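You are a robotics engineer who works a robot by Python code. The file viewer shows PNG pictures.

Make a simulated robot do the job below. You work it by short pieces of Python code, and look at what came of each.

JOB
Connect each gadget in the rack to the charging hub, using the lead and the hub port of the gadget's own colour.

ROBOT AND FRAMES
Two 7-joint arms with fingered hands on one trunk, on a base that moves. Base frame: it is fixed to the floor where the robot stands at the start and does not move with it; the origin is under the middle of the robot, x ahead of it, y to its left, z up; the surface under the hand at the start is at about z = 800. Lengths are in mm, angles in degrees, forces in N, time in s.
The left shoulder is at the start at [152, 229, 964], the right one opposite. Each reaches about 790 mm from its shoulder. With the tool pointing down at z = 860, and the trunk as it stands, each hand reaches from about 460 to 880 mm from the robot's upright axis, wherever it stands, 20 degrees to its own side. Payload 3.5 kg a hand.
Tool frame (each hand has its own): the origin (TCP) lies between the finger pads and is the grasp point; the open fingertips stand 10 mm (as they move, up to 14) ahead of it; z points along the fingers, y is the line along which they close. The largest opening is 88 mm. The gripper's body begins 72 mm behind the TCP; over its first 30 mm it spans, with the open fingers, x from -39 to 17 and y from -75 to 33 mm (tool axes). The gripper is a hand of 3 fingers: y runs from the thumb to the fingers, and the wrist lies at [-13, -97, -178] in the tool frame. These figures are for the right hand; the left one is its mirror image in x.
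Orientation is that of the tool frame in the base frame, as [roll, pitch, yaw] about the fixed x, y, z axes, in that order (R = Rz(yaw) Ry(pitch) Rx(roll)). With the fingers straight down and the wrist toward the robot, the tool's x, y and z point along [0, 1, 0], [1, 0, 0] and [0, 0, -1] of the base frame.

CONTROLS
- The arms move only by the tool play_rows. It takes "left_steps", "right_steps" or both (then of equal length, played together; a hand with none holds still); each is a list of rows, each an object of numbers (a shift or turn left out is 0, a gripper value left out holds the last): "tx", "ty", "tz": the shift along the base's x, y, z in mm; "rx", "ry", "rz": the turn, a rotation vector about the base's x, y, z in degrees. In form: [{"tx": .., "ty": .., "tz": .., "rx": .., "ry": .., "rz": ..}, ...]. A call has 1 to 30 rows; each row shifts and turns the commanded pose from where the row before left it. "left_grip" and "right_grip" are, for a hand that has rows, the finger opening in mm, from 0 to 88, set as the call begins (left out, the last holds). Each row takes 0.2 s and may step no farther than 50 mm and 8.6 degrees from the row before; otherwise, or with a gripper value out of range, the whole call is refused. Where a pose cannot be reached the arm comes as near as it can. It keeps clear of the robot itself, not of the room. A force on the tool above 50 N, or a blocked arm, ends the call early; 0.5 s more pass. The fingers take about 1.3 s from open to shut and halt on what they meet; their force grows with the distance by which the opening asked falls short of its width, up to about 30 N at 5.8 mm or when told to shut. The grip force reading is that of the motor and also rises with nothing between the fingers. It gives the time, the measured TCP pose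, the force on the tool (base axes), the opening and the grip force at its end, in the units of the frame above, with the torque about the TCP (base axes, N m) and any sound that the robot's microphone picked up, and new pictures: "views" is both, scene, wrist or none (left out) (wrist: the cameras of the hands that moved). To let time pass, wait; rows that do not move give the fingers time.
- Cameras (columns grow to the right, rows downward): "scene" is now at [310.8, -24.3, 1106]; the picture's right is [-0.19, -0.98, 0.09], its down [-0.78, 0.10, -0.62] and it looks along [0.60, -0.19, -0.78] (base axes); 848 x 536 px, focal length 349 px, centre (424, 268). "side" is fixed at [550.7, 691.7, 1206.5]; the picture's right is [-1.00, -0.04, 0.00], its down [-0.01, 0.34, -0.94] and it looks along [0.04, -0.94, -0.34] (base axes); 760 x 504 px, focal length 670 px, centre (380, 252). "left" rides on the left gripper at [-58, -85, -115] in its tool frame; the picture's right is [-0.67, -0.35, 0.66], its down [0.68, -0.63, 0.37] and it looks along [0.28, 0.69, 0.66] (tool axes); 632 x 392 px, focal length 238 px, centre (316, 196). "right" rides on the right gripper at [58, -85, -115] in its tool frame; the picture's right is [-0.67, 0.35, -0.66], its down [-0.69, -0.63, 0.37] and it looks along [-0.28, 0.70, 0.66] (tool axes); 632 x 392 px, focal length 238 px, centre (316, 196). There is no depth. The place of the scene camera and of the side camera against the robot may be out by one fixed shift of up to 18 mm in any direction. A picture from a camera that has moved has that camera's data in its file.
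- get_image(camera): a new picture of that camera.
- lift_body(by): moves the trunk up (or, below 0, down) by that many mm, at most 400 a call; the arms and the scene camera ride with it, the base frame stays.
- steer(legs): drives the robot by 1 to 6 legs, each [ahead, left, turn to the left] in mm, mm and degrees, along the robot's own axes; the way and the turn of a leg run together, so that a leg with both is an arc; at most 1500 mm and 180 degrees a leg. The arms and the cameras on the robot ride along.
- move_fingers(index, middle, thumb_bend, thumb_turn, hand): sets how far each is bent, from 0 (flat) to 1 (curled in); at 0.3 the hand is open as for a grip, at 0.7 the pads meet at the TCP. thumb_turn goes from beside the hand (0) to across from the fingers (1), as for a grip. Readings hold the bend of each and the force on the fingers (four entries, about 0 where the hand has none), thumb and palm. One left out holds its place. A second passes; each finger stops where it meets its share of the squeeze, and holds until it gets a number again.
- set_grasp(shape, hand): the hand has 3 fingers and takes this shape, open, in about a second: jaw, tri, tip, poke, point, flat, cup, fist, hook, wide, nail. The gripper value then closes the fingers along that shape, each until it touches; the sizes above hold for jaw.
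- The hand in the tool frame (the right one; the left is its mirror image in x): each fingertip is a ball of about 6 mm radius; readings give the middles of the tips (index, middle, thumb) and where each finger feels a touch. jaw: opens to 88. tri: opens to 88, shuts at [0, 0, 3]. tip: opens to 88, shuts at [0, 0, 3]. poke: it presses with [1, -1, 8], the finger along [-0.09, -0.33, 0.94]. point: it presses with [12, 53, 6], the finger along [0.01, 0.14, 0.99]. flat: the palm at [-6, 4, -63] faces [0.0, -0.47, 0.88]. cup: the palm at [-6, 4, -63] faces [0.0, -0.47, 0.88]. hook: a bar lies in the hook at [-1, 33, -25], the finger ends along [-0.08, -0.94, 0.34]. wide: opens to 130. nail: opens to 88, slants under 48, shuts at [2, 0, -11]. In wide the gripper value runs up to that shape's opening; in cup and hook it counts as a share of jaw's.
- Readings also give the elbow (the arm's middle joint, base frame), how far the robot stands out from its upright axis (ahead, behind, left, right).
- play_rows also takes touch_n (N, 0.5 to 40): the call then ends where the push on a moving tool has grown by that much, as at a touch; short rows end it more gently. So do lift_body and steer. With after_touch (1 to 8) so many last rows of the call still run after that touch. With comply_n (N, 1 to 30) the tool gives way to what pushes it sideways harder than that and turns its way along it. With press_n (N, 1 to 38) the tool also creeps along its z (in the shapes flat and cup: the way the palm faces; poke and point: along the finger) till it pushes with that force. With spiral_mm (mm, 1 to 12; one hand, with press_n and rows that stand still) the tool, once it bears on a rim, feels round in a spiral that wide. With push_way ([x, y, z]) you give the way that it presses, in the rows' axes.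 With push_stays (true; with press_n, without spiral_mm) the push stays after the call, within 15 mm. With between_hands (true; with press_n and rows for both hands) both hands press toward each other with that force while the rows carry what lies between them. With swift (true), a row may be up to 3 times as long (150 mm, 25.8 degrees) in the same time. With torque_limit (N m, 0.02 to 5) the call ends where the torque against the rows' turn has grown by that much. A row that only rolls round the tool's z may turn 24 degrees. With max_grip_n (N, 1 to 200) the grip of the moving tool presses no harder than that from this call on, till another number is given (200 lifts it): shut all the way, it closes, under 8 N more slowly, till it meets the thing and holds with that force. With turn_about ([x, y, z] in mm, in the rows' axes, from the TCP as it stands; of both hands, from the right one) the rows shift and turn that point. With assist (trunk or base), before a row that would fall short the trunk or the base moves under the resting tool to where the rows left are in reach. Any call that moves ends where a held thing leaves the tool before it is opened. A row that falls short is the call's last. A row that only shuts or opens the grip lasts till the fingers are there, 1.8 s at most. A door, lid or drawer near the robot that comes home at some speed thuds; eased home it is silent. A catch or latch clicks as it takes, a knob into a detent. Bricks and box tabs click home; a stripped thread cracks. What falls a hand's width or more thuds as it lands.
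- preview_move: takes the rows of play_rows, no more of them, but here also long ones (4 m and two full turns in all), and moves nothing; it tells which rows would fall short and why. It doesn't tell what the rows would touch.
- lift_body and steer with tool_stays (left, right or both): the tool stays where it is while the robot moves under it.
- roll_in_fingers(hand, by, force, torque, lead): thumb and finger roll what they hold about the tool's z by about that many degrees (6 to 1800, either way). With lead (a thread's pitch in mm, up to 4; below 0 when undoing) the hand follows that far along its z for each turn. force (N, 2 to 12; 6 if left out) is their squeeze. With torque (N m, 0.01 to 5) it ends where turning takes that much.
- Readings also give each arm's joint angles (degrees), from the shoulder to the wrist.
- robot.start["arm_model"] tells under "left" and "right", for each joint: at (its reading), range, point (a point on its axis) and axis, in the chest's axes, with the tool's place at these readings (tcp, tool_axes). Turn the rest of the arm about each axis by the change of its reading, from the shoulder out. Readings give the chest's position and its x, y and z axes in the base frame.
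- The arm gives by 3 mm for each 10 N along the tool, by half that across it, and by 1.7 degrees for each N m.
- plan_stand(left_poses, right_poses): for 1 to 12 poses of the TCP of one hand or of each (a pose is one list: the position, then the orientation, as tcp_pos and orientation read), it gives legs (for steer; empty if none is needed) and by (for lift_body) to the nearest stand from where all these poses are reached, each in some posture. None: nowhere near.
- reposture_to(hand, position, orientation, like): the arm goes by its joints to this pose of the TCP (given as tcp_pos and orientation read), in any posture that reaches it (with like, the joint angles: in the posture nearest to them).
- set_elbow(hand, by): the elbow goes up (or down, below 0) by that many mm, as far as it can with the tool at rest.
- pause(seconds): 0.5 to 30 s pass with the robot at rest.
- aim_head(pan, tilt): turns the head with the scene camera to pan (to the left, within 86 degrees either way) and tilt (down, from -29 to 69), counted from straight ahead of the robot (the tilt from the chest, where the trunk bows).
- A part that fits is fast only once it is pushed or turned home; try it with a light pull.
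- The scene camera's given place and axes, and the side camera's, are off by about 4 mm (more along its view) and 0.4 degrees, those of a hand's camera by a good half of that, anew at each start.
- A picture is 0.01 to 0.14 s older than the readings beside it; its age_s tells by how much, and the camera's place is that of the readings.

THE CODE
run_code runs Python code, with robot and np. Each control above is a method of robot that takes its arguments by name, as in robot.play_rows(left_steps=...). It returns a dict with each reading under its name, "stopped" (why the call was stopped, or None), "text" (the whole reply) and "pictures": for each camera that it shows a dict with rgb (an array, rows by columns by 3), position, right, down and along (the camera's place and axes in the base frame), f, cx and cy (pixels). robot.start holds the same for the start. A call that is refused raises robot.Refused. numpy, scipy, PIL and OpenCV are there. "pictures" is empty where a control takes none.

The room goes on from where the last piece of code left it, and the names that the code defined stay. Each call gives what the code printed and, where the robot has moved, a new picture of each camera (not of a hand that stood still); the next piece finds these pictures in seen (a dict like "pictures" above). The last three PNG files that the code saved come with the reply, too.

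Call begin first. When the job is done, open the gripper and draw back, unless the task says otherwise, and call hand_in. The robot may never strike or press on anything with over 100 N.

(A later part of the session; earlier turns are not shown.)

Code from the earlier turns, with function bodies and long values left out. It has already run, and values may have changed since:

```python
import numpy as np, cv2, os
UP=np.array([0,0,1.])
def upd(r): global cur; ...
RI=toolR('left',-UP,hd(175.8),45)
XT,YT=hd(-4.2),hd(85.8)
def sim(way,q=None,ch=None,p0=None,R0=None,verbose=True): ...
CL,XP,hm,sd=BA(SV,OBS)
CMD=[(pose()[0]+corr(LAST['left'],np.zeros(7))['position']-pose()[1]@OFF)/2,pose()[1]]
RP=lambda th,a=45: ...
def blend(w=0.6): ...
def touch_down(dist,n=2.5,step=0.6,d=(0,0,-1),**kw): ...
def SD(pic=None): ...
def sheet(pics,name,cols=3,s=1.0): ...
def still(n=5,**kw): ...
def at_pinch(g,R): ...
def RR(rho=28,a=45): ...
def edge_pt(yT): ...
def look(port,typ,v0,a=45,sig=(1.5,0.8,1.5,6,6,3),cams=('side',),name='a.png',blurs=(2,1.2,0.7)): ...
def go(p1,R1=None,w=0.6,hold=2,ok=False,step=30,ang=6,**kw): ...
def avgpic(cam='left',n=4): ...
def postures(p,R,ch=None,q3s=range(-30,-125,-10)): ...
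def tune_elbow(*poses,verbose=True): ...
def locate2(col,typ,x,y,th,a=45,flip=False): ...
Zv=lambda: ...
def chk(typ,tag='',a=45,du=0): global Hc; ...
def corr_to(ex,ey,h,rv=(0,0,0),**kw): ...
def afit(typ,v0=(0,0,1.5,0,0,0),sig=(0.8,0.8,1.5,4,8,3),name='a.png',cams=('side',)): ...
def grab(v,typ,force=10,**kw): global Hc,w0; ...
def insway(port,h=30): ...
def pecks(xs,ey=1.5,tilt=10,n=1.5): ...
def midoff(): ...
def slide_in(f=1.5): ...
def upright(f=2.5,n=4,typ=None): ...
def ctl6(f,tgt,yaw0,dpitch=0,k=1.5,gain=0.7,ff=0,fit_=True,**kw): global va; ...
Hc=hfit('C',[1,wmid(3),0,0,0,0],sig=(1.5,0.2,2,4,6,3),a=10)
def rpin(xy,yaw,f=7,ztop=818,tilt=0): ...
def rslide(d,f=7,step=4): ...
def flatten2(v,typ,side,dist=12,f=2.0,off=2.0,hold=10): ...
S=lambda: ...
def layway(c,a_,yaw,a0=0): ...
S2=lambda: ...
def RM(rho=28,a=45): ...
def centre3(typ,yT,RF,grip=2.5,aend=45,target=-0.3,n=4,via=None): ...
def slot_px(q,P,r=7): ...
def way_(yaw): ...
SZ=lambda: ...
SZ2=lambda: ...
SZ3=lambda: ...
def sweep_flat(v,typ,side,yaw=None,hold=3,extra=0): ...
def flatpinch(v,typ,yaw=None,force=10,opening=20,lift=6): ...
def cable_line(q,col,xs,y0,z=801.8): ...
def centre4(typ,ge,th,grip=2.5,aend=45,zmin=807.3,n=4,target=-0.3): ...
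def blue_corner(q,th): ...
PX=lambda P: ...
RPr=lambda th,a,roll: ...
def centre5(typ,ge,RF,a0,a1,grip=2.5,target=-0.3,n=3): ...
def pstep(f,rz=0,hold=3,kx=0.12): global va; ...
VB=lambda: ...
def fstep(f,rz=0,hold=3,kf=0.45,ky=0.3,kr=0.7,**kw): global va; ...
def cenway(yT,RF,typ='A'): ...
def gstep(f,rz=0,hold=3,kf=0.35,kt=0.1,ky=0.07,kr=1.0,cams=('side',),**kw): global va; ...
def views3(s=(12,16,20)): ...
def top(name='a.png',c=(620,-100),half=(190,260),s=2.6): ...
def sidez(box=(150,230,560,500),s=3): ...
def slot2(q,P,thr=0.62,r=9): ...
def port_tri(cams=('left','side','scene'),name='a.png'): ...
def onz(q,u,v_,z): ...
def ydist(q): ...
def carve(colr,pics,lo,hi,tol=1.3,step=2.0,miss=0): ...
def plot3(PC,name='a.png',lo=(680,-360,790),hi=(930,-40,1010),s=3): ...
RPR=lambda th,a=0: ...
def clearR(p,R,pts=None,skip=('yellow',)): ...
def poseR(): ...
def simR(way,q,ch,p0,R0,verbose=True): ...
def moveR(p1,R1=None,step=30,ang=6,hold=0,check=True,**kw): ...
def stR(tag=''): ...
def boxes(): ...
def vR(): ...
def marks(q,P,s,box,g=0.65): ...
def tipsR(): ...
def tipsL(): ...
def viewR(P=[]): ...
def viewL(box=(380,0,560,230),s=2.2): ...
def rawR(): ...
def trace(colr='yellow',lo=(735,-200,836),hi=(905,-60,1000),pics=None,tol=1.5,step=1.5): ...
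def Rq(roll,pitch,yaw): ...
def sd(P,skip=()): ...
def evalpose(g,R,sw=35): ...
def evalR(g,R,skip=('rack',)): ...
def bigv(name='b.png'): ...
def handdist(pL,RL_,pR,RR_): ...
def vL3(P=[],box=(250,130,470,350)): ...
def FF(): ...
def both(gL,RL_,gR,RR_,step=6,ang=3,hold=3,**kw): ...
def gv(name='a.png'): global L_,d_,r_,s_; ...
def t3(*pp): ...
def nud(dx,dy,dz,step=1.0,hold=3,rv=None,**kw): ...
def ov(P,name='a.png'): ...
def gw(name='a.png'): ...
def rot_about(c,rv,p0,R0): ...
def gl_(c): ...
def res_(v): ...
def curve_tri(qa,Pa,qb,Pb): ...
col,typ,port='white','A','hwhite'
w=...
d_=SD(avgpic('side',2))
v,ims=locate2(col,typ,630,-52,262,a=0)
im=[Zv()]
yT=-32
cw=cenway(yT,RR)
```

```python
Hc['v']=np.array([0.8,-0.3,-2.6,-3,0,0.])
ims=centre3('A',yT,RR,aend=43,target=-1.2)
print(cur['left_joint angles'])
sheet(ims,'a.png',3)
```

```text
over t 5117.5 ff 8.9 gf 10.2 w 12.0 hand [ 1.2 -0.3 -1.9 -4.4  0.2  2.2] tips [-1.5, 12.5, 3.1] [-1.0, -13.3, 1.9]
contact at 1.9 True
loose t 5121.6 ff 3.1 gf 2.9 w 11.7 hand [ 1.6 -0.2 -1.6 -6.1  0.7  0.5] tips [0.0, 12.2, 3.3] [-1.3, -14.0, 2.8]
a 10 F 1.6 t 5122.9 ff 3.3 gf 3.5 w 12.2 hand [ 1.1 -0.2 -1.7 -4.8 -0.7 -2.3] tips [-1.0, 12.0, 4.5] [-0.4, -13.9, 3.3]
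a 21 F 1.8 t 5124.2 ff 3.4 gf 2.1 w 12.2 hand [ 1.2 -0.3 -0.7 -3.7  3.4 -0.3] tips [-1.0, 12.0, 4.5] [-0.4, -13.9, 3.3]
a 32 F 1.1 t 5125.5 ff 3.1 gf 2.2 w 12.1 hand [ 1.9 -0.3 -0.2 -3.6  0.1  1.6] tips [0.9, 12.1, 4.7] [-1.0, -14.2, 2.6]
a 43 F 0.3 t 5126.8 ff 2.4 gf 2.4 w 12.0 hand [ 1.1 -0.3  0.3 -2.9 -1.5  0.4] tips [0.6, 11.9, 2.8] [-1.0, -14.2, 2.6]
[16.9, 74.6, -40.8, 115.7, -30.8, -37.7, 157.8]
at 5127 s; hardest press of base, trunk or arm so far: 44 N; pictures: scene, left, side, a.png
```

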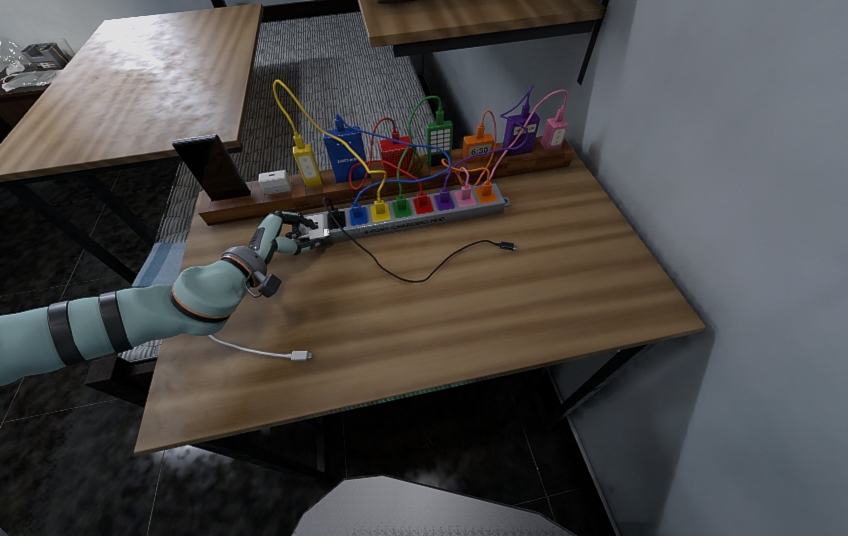

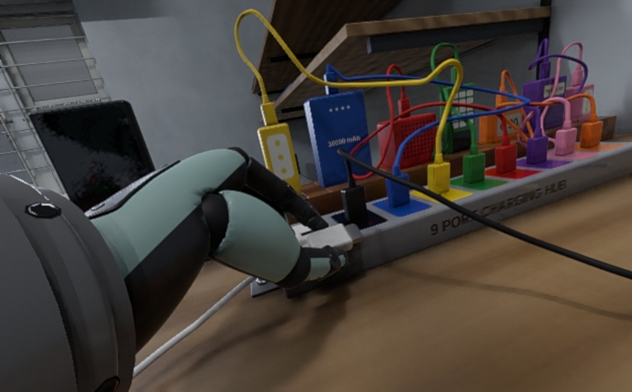

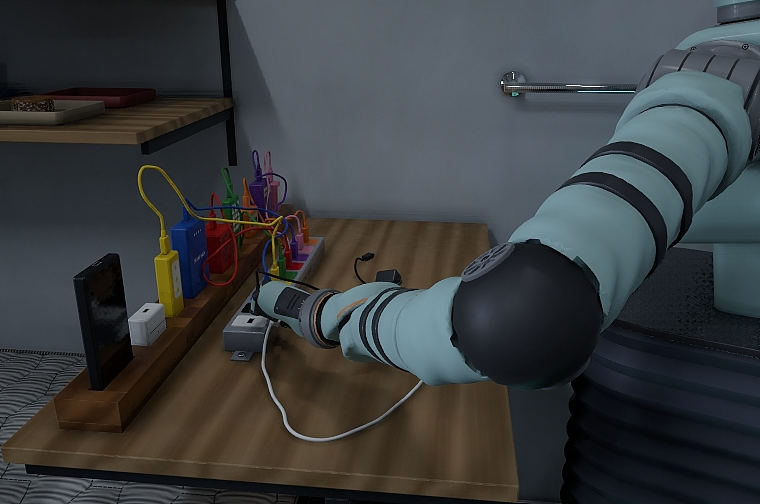

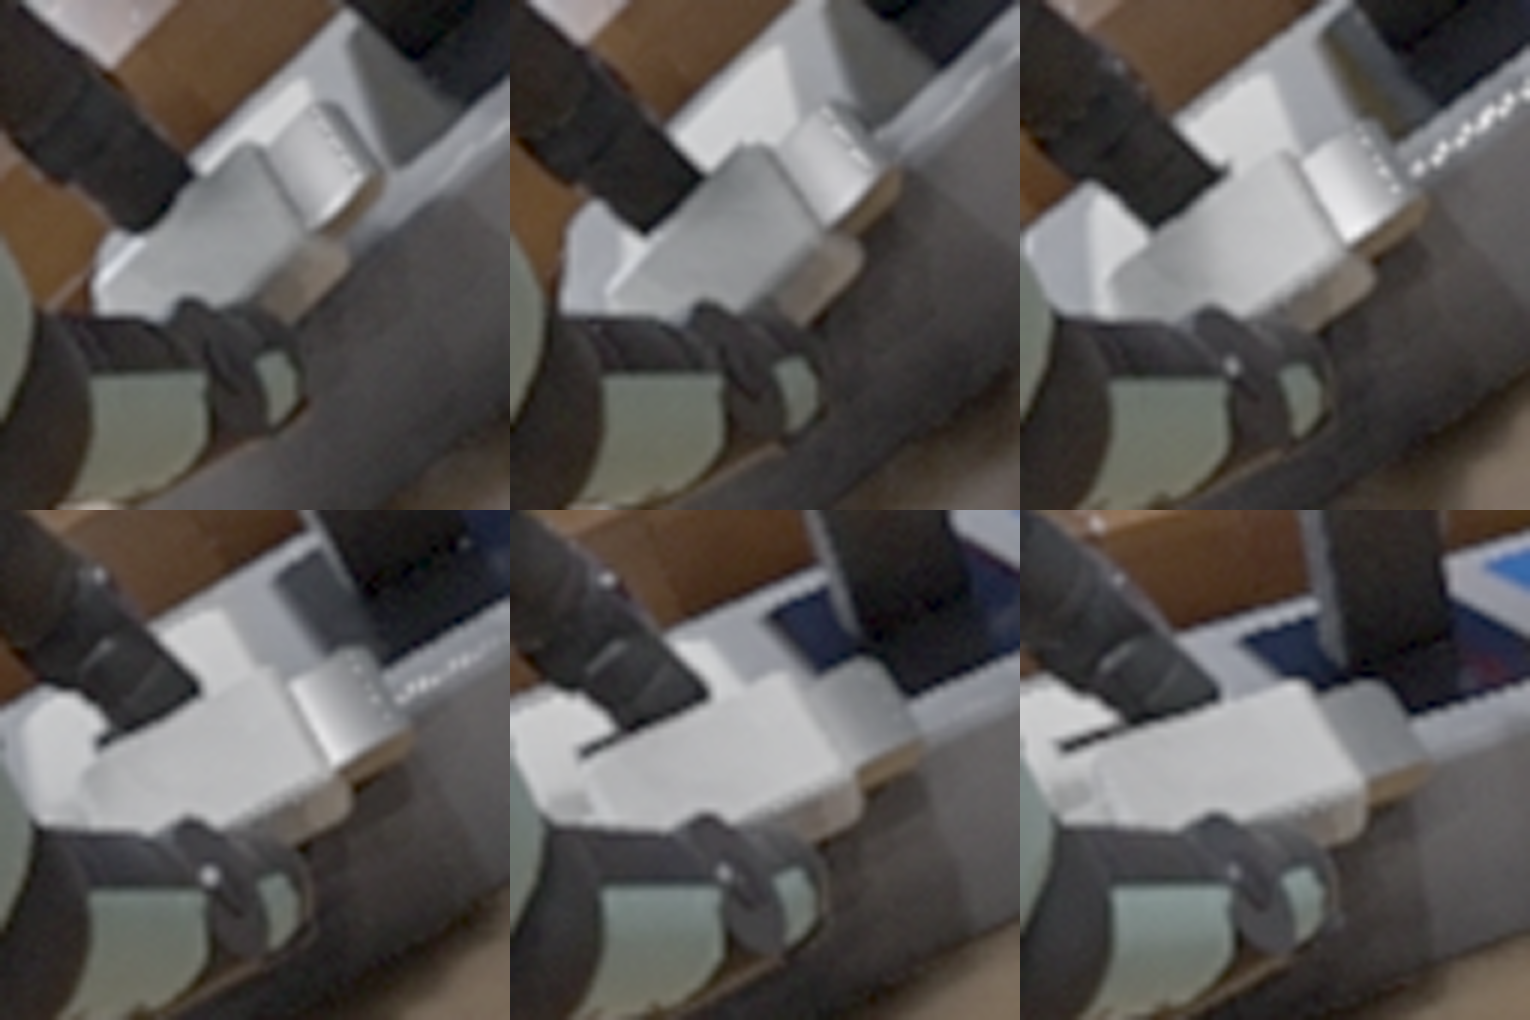

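```python
still(6,left_grip=0,max_grip_n=10);v=chk('A','tight')
go(CMD[0]+RR()[1]*14,step=4);v=chk('A','lift')
P=XP[port]
way=[at_pinch([683,-75,865],RR(16,15)[0]),at_pinch([688,-72,875],RP(225,-12)),at_pinch([703,-74,880],RP(192,-33)),at_pinch(P+[0,0,46],RI)]
q,e,wst=sim(way);assert e<2 and wst[0]>15
ims=[]
for p_,R_ in way:
    go(p_,R_,step=12,ang=5);v=chk('A','way');ims.append(Zv())
tune_elbow(*insway(port,40))
Lk=look(port,typ,Hc['v'],sig=(1.5,0.4,1.5,4,8,4),cams=('side',))
sheet(ims,'b.png',4)
```

```text
tight t 5128.1 ff 9.1 gf 10.0 w 10.6 hand [ 1.1 -0.3  0.6 -2.8 -3.9  0.4] tips [0.0, 11.4, 3.5] [-0.9, -13.3, 2.8]
lift t 5129.4 ff 9.4 gf 10.1 w 10.5 hand [ 1.2 -0.4  0.6 -3.9 -7.  -0.4] tips [0.0, 11.4, 3.5] [-0.9, -13.3, 2.8]
   [682.26 -74.17 867.79] q [ 37.  79. -48. 131.  36. -79. 127.] err 0.2 elb [ 512.  273. 1065.] (30.3, 'hub', 'h12')
   [687.56 -72.44 877.93] q [ 58.  83. -59. 123.  65. -68.  66.] err 0.2 elb [ 536.  251. 1116.] (30.3, 'hub', 'h12')
   [701.4  -74.34 882.52] q [ 55.  87. -61. 125.  50. -48.  29.] err 0.2 elb [ 524.  267. 1125.] (30.3, 'hub', 'h12')
   [736.09 -81.95 878.87] q [ 53.  87. -63. 117.  38. -27.   9.] err 0.2 elb [ 522.  269. 1119.] (30.3, 'hub', 'h12')
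way t 5131.4 ff 9.3 gf 9.5 w 10.5 hand [ 1.2 -0.5 -0.  -4.4 -9.8  0.3] tips [0.0, 11.4, 3.5] [-1.2, -12.1, 3.3]
way t 5134.4 ff 9.2 gf 9.9 w 10.7 hand [ 1.6 -0.6 -0.1 -3.8 -9.9  3.1] tips [0.0, 11.4, 3.5] [-1.2, -12.1, 3.3]
way t 5136.5 ff 9.7 gf 9.6 w 10.9 hand [ 1.2 -0.5  0.2  3.8 -9.2  3.5] tips [0.0, 11.4, 3.5] [0.4, -12.2, 1.9]
way t 5138.3 ff 9.9 gf 9.7 w 11.0 hand [ 0.7 -0.7  0.5  3.9 -9.9  0.9] tips [0.0, 11.4, 3.5] [0.4, -12.2, 1.9]
elbow: q3 -40 score 42 dz -48 [ 36  82 -40 117  51 -34  -7] 1080
cam fix [-0.03  0.13 -0.19] 1 rms 0.0
hand [  0.75  -1.09   0.91   3.83 -11.59   2.05] shift [ 1.04  0.24 -0.33] | tip-port (x,y,z) [-4.8, 0.35, 24.41] tilt [-1.37 11.8  -3.87] tool-cmd [-0.27 -0.48  0.78]
at 5139 s; hardest press of base, trunk or arm so far: 44 N; pictures: scene, left, side, a.png, b.png
```

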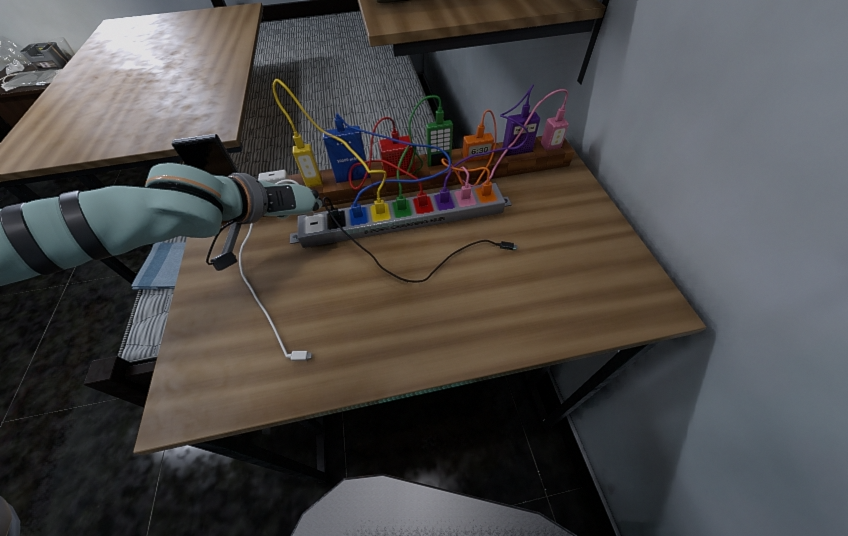

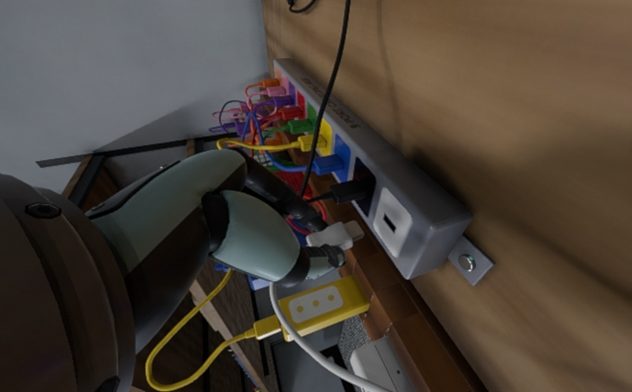

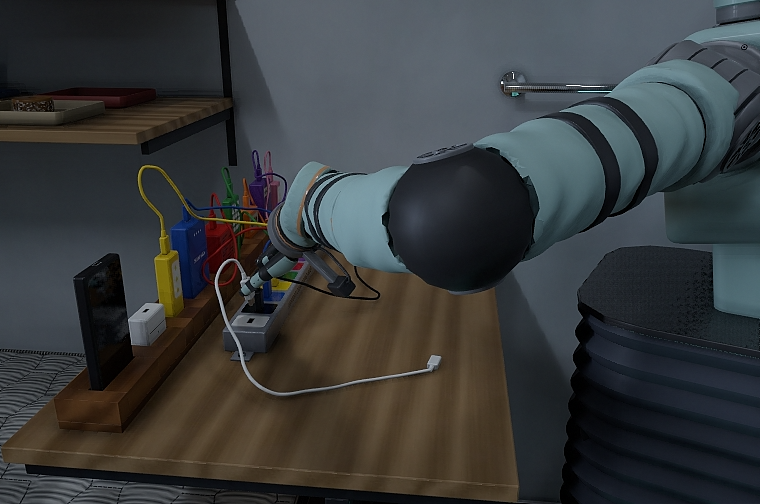

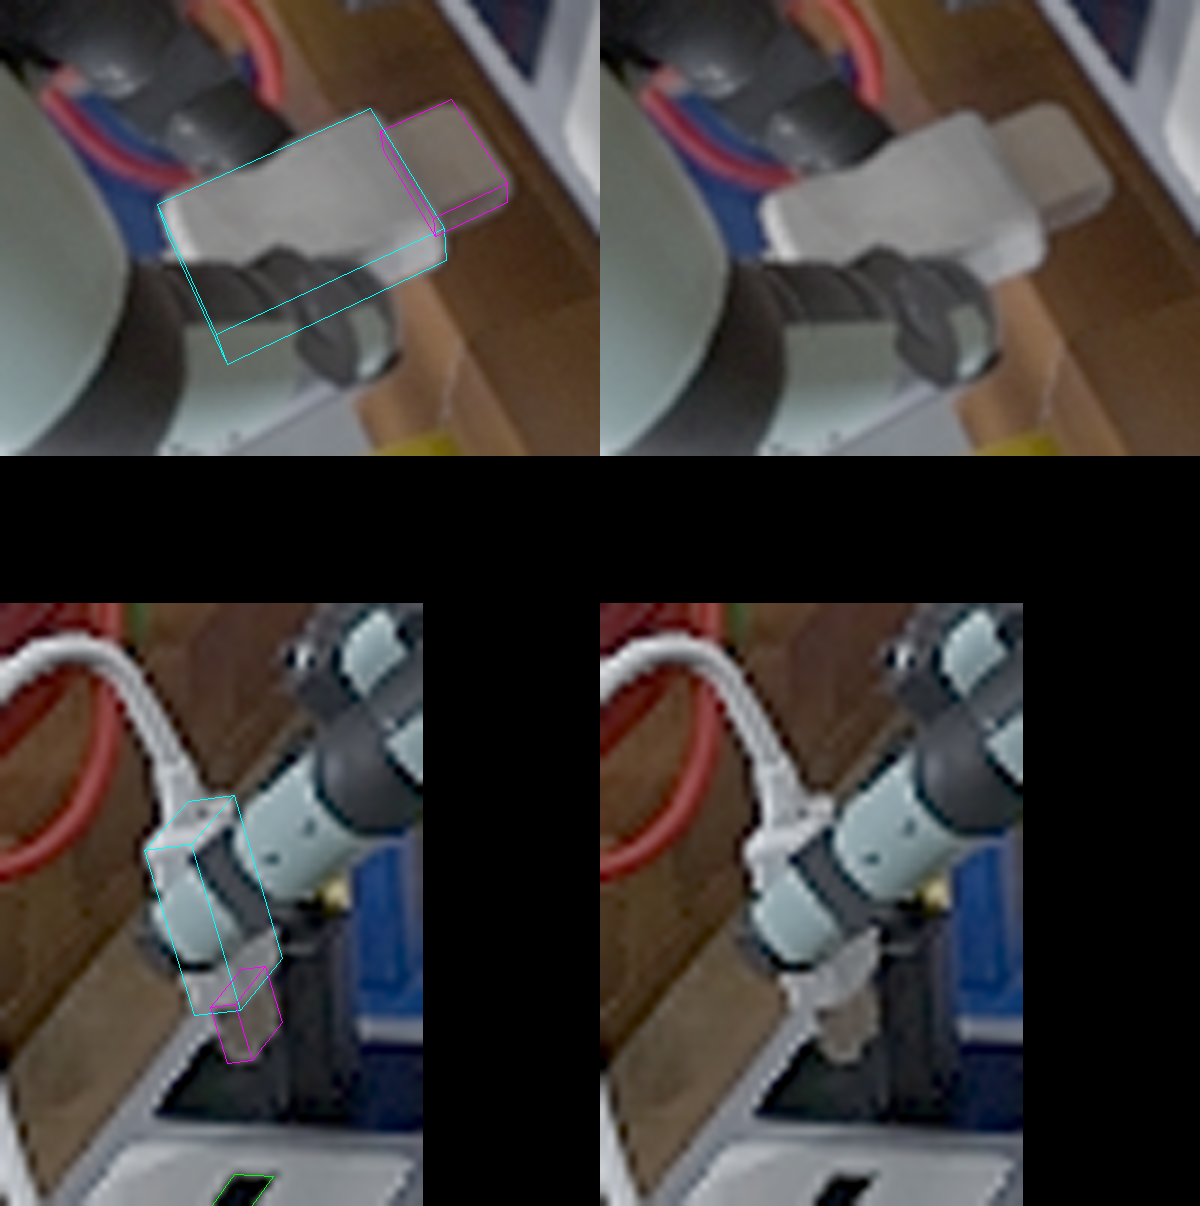

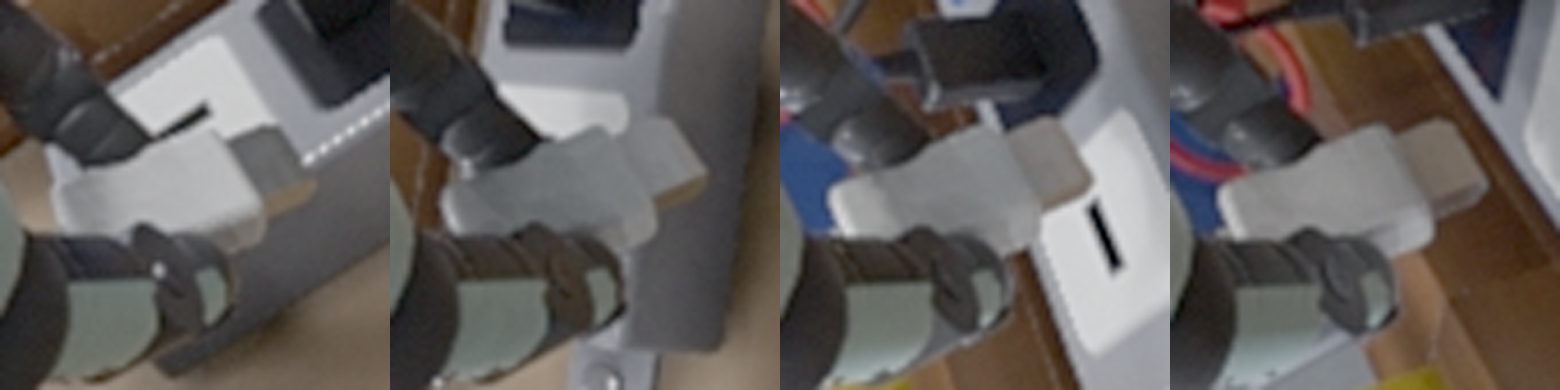

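```python
corr_to(0,0.5,8,rv=-YT*10.5+UP*2.5+XT*1)
Lk=look(port,typ,Lk['v'],sig=(1.5,0.4,1.5,4,8,4),cams=('side',))
VREF=Lk['v'].copy()
print(cur['left_joint angles'],cur['left_ft_force'])
```

```text
cam fix [-0.08 -0.38  0.54] 1 rms 0.0
hand [  1.24  -1.14   0.77   3.63 -11.66   3.46] shift [1.13 0.14 0.52] | tip-port (x,y,z) [0.24, -0.15, 7.74] tilt [-2.3   1.14 -1.36] tool-cmd [-0.35 -0.72  0.94]
[24.4, 72.7, -32.0, 119.1, 27.1, -39.6, 0.3] [0.4, 0.6, 0.2]
at 5141 s; hardest press of base, trunk or arm so far: 44 N; pictures: scene, left, side, a.png
```

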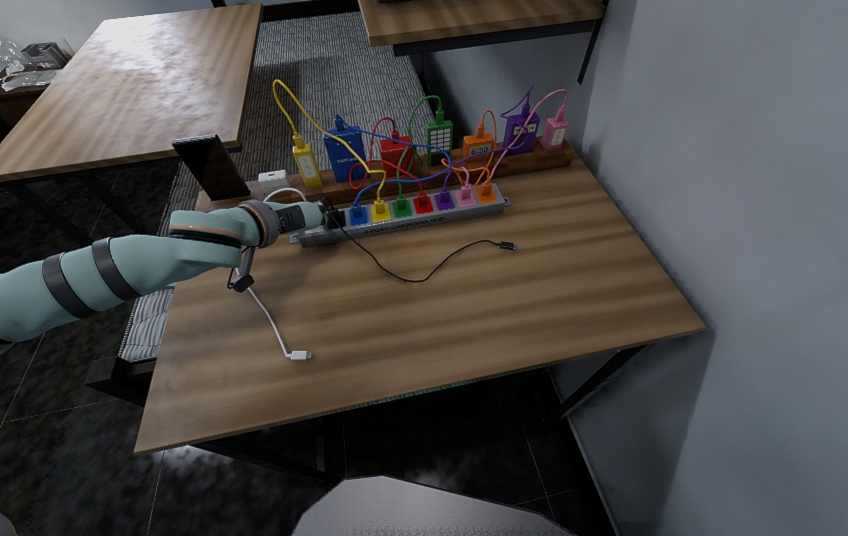

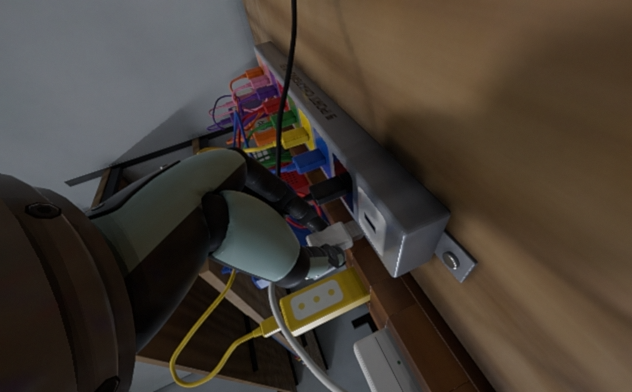

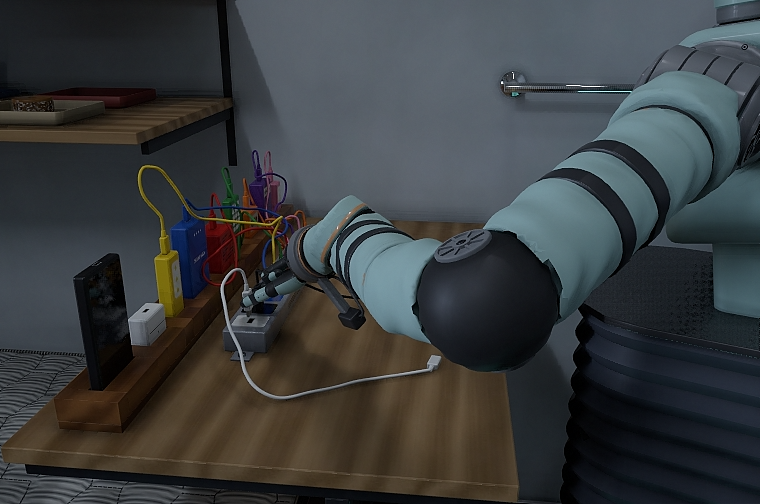

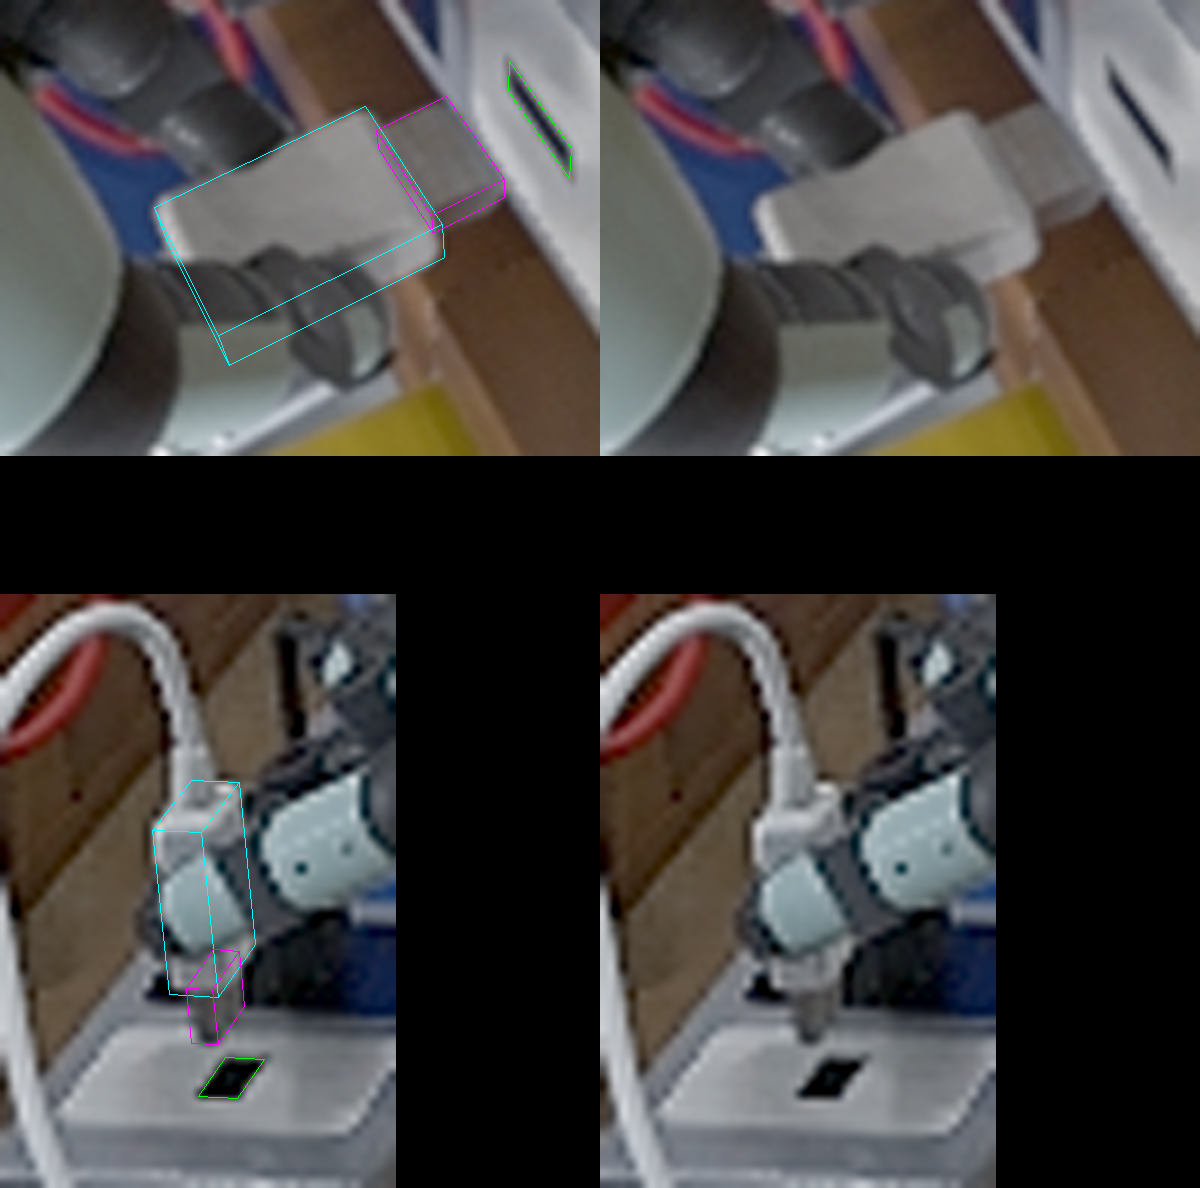

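```python
corr_to(-0.2,1.5,4,rv=XT*11-YT*0.5+UP*0.8)
ims=[];ok=pecks([-0.2,-0.8,0.4,-1.4,1.0]);print(ok)
if ok:
    MO=midoff();print('MO',MO)
sheet(ims[-6:],'a.png',3)
```

```text
peck -0.2 air [-0.   0.9  1.9] down [-1.   1.5 -0.5] corner -1.6 F [-0.2  0.1  0.6]
True
MO [ 0.42 -0.75 22.83]
at 5148 s; hardest press of base, trunk or arm so far: 44 N; pictures: scene, left, side, a.png
```

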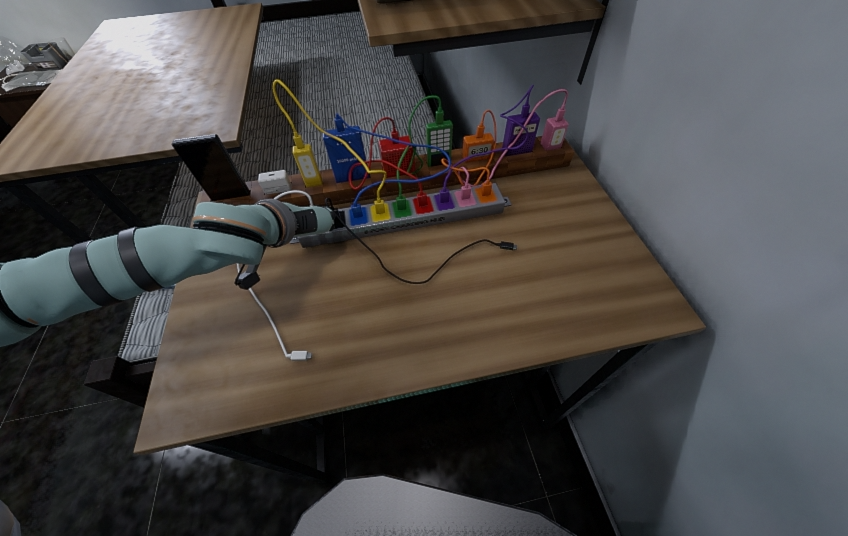

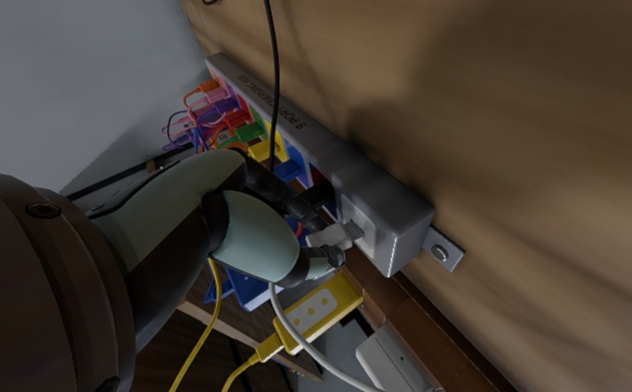

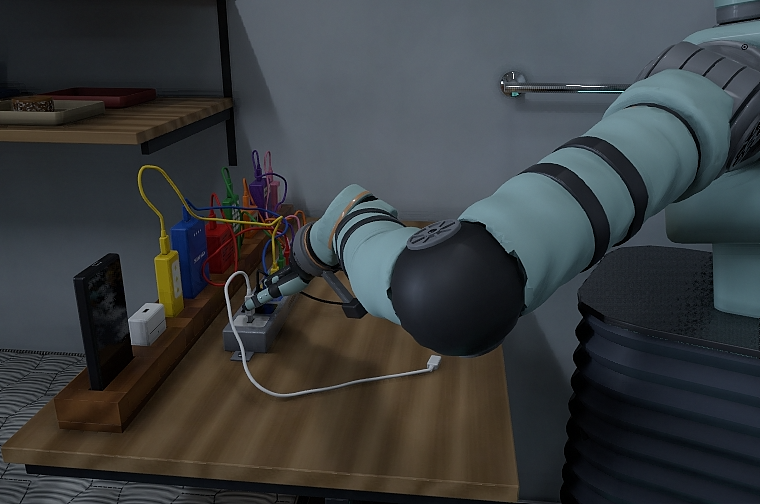

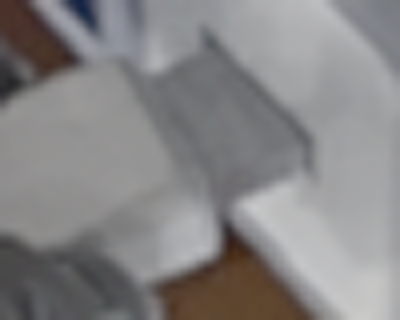

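```python
ims=[];slide_in();upright()
va=afit(typ)
sheet(ims,'b.png',4)
```

```text
slide e [-1.2  0.7 -0.9] F [0.3 0.2 1.4]
slide e [-0.4 -0.2 -1.3] F [0.  0.8 0.6]
up depth 1.2 mid [ 0.5 -3.6 21.6] line y5 r13 gz 20.8 F [-0.5  0.4  2.1] hand [  8. -11.   6.] ff 9.5  
up depth 2.2 mid [ 0.2 -1.9 20.6] line y2 r11 gz 19.8 F [ 0.2 -0.2  2.4] hand [  6. -11.   3.] ff 9.7  
up depth 2.5 mid [ 0.7 -1.5 20.4] line y-1 r9 gz 19.6 F [-0.1 -0.1  2. ] hand [  4. -11.   0.] ff 9.8  
up depth 2.3 mid [ 0.3 -1.7 20.5] line y2 r8 gz 19.7 F [-0.1 -0.   2.7] hand [  3. -11.   3.] ff 9.9  
afit port [-0.6  0.1] depth 0.8 tilt [ 4.2  2.3 -3.2] sd [0.2 0.1 0.1 0.4 0.5 1.1]
at 5156 s; hardest press of base, trunk or arm so far: 44 N; pictures: scene, left, side, a.png, b.png
```

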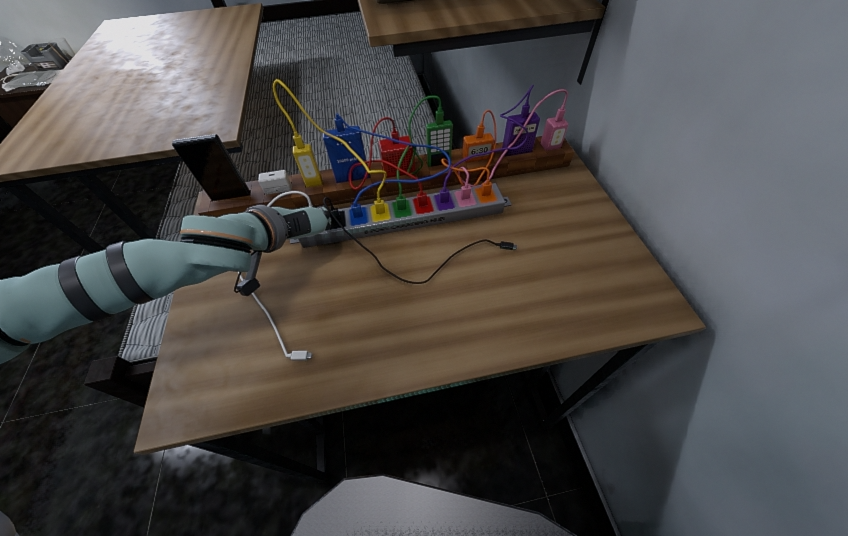

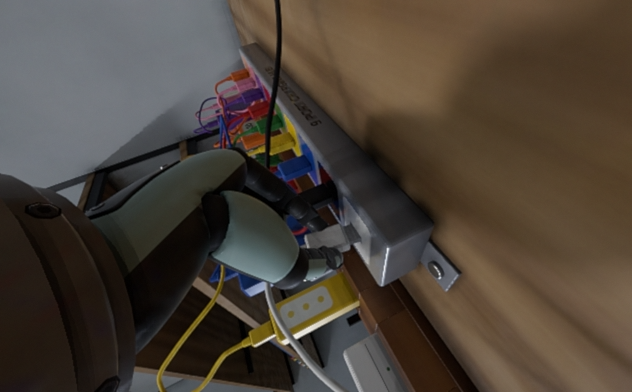

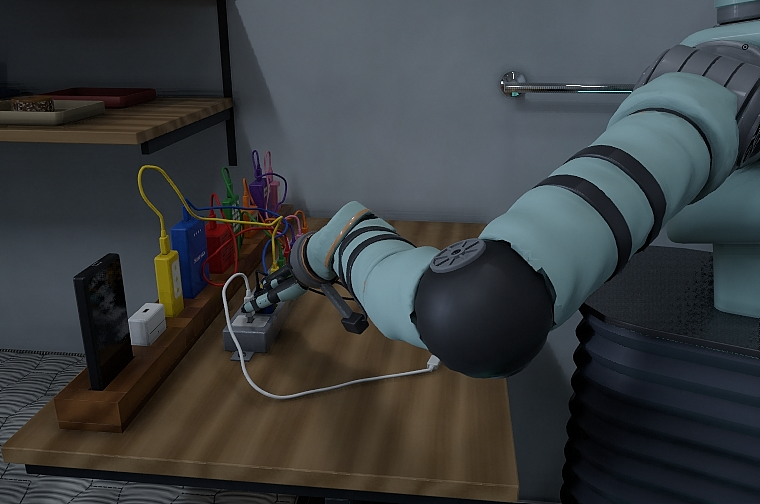

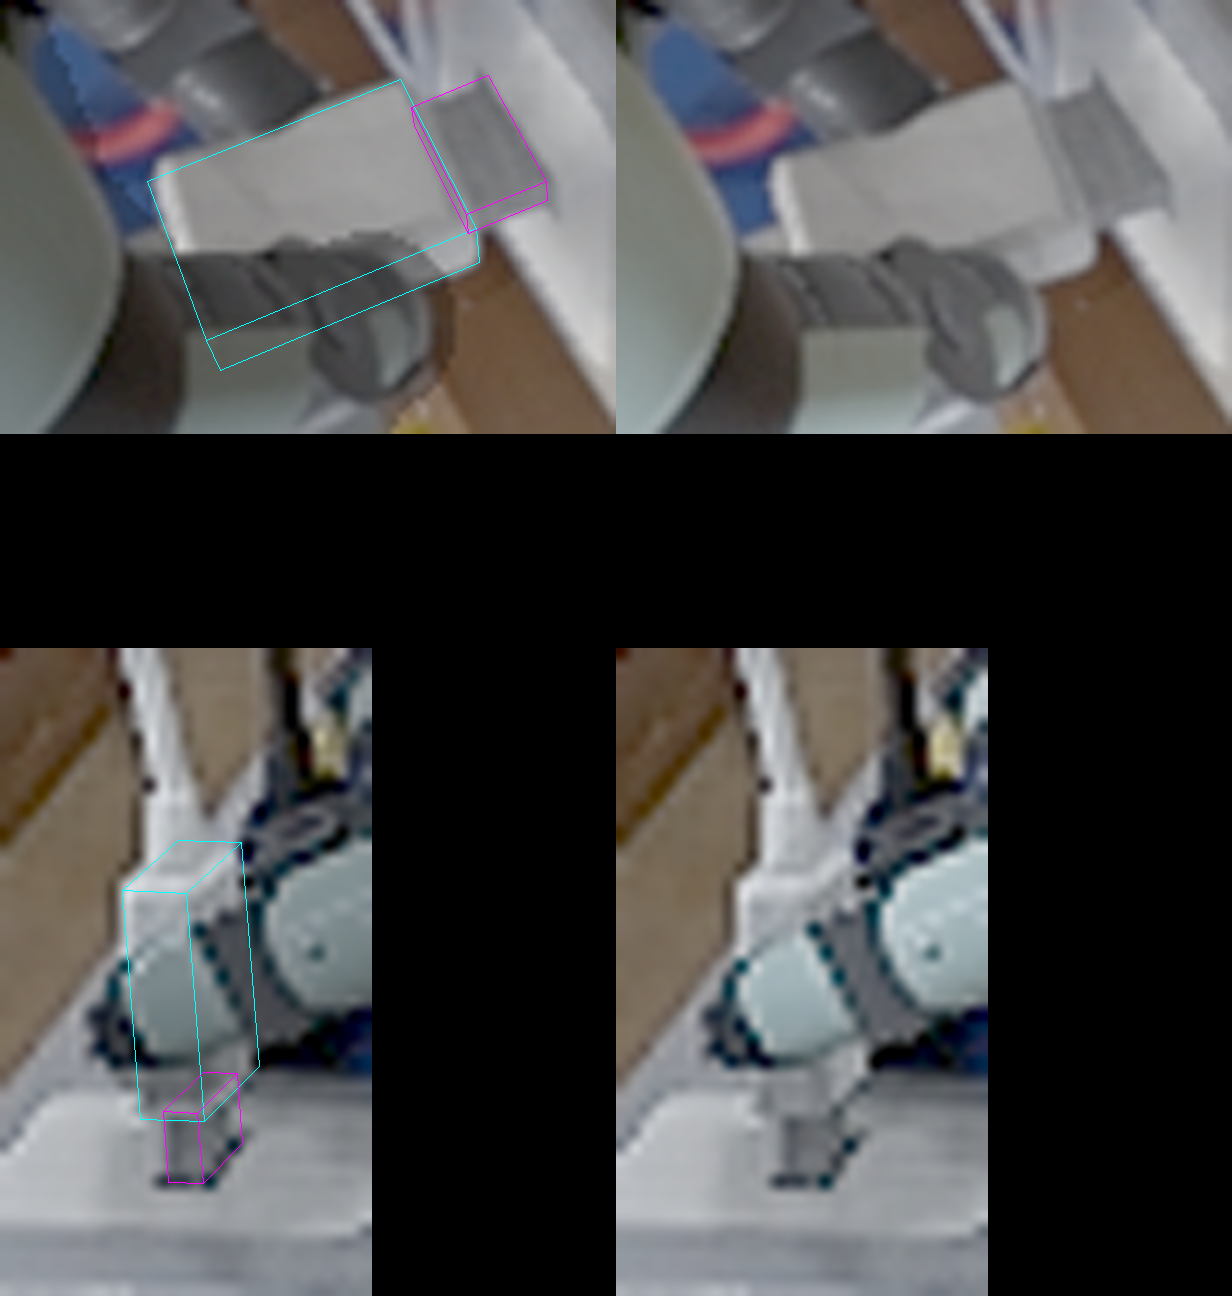

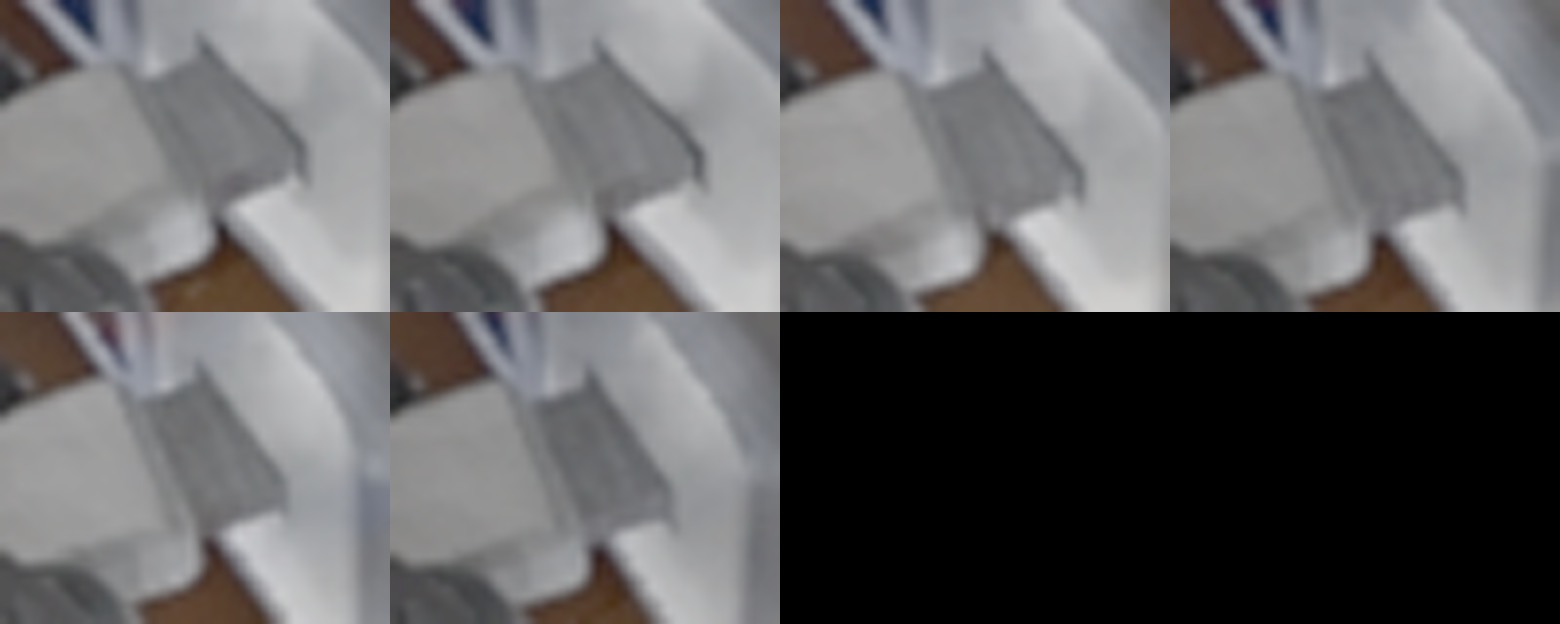

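```python
tgt=(-0.5,0.2);yaw0=0;ims=[]
still(4,left_grip=0,max_grip_n=7)
for i in range(6):
    ctl6(3.2,tgt,yaw0,dpitch=4.3,k=1.2,gain=0.5)
sheet(ims,'b.png',6)
print(cur['left_joint angles'])
```

```text
f3.2 mid [ 0.7 -0.2 19.6] line y2 r7 gz 19.8 F [-0.2 -1.4  3.6] hand [ 2. -6.  2.] ff 7.8  
afit port [0.7 1. ] depth 0.7 tilt [ 2.5 -0.4 -2.4] sd [0.2 0.1 0.1 0.5 0.5 1.2]
f3.2 mid [ 0.4 -0.8 18.7] line y2 r5 gz 18.8 F [ 0.3 -0.6  3.4] hand [-0. -2.  1.] ff 6.7  
afit port [-1.3  0.4] depth 1.6 tilt [ 2.4  4.8 -2.5] sd [0.2 0.2 0.1 0.4 0.4 1.1]
f3.2 mid [-0.9  1.5 19.8] line y0 r4 gz 19.9 F [0.8 0.3 3.5] hand [-1.  2. -0.] ff 6.8  
afit port [-0.4  1.3] depth 1.2 tilt [ 0.2  1.8 -2. ] sd [0.2 0.1 0.1 0.4 0.4 1. ]
f3.2 mid [-0.5 -0.8 18.3] line y-0 r5 gz 18.4 F [0.6 0.6 2.9] hand [-0.  6. -0.] ff 7.0  
afit port [-1.2  0.2] depth 2.4 tilt [ 3.2  4.2 -2.8] sd [0.2 0.2 0.1 0.5 0.5 1.1]
f3.2 mid [ 0.5  0.7 18.9] line y-3 r5 gz 19.1 F [ 0.6 -0.7  2.8] hand [-0. 11. -0.] ff 7.6  
afit port [-0.5  1.1] depth 1.7 tilt [-2.   0.8 -3.9] sd [0.2 0.2 0.1 0.6 0.5 1. ]
f3.2 mid [-0.2 -0.7 18.6] line y-2 r5 gz 18.9 F [0.8 0.1 3.5] hand [-1. 15.  2.] ff 7.3  
afit port [-1.3  0.4] depth 1.3 tilt [ 1.7  3.3 -2.1] sd [0.2 0.2 0.1 0.8 0.6 1.1]
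[47.9, 82.5, -53.7, 108.9, 78.6, -32.3, -20.5]
at 5165 s; hardest press of base, trunk or arm so far: 44 N; pictures: scene, left, side, b.png
```

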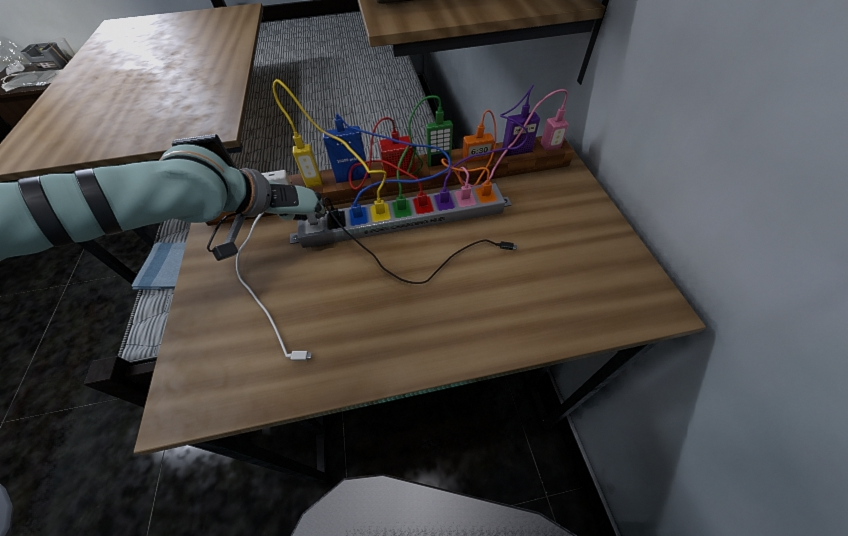

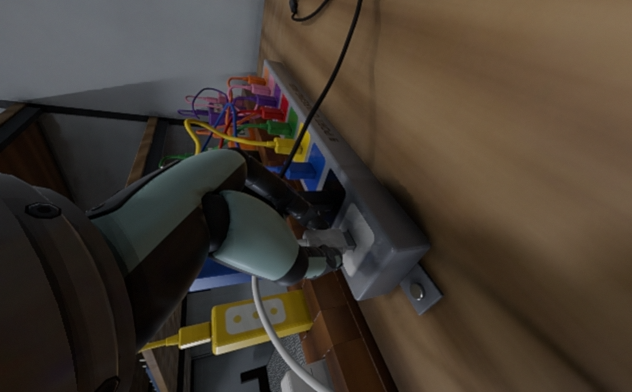

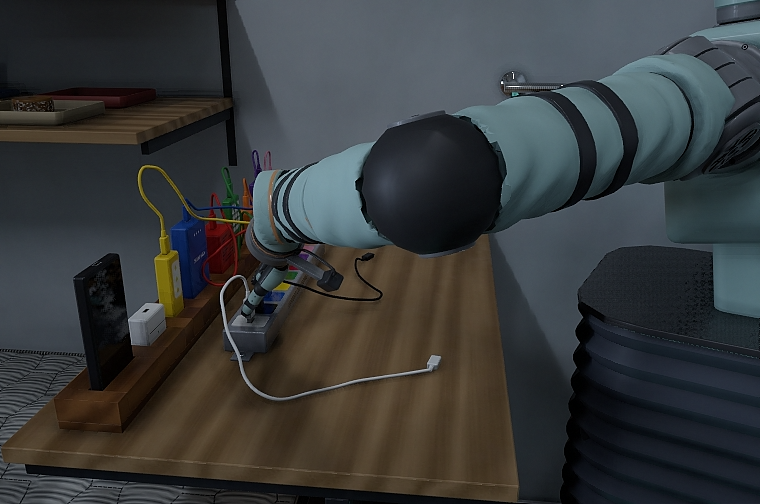

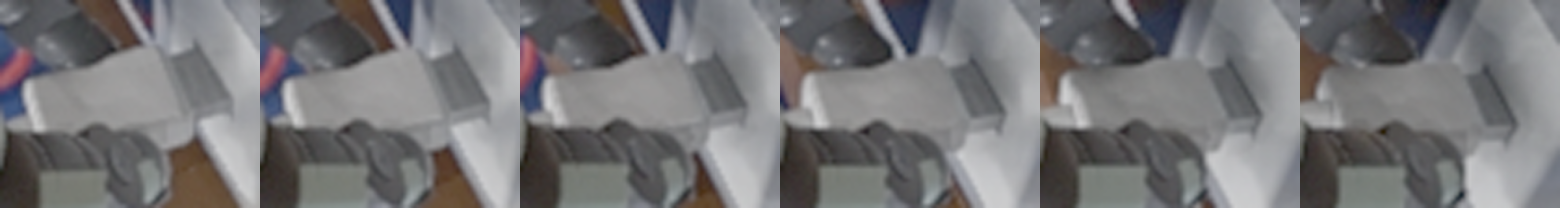

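```python
still(4,left_grip=0,max_grip_n=11);ims=[]
for f in (5,7,9,10.5,11.5,12.5):
    if ctl6(f,tgt,yaw0,fit_=False,k=1,gain=0.5): print('SNAP');break
sheet(ims,'a.png',6)
sheet(views3(),'b.png',3)
```

```text
f5.0 mid [ 0.  -0.3 18.1] line y-0 r8 gz 17.5 F [ 1.  -1.3  4.6] hand [-2. 15.  2.] ff 11.6  
f7.0 mid [-1.8  0.7 16.2] line y2 r3 gz 16.4 F [ 0.4 -0.9  6.4] hand [-4. 15.  2.] ff 12.0  
f9.0 mid [-0.9  0.1 16.1] line y1 r1 gz 16.3 F [0.4 0.  8.6] hand [-4. 15.  1.] ff 11.4  
f10.5 mid [-0.7  0.7 14.7] line y1 r2 gz 15.0 F [0.3 0.1 9.6] hand [-4. 15.  0.] ff 11.6  
f11.5 mid [-1.1  0.7 14.5] line y0 r2 gz 14.7 F [-0.1  0.6 10.8] hand [-4. 15. -0.] ff 11.5  
f12.5 mid [-1.5  1.4 11. ] line y-2 r1 gz 10.7 F [0.3 0.6 9.8] hand [-3. 15. -0.] ff 11.3  ['heard: snap']
SNAP
at 5174 s; hardest press of base, trunk or arm so far: 44 N; pictures: scene, left, side, a.png, b.png
```

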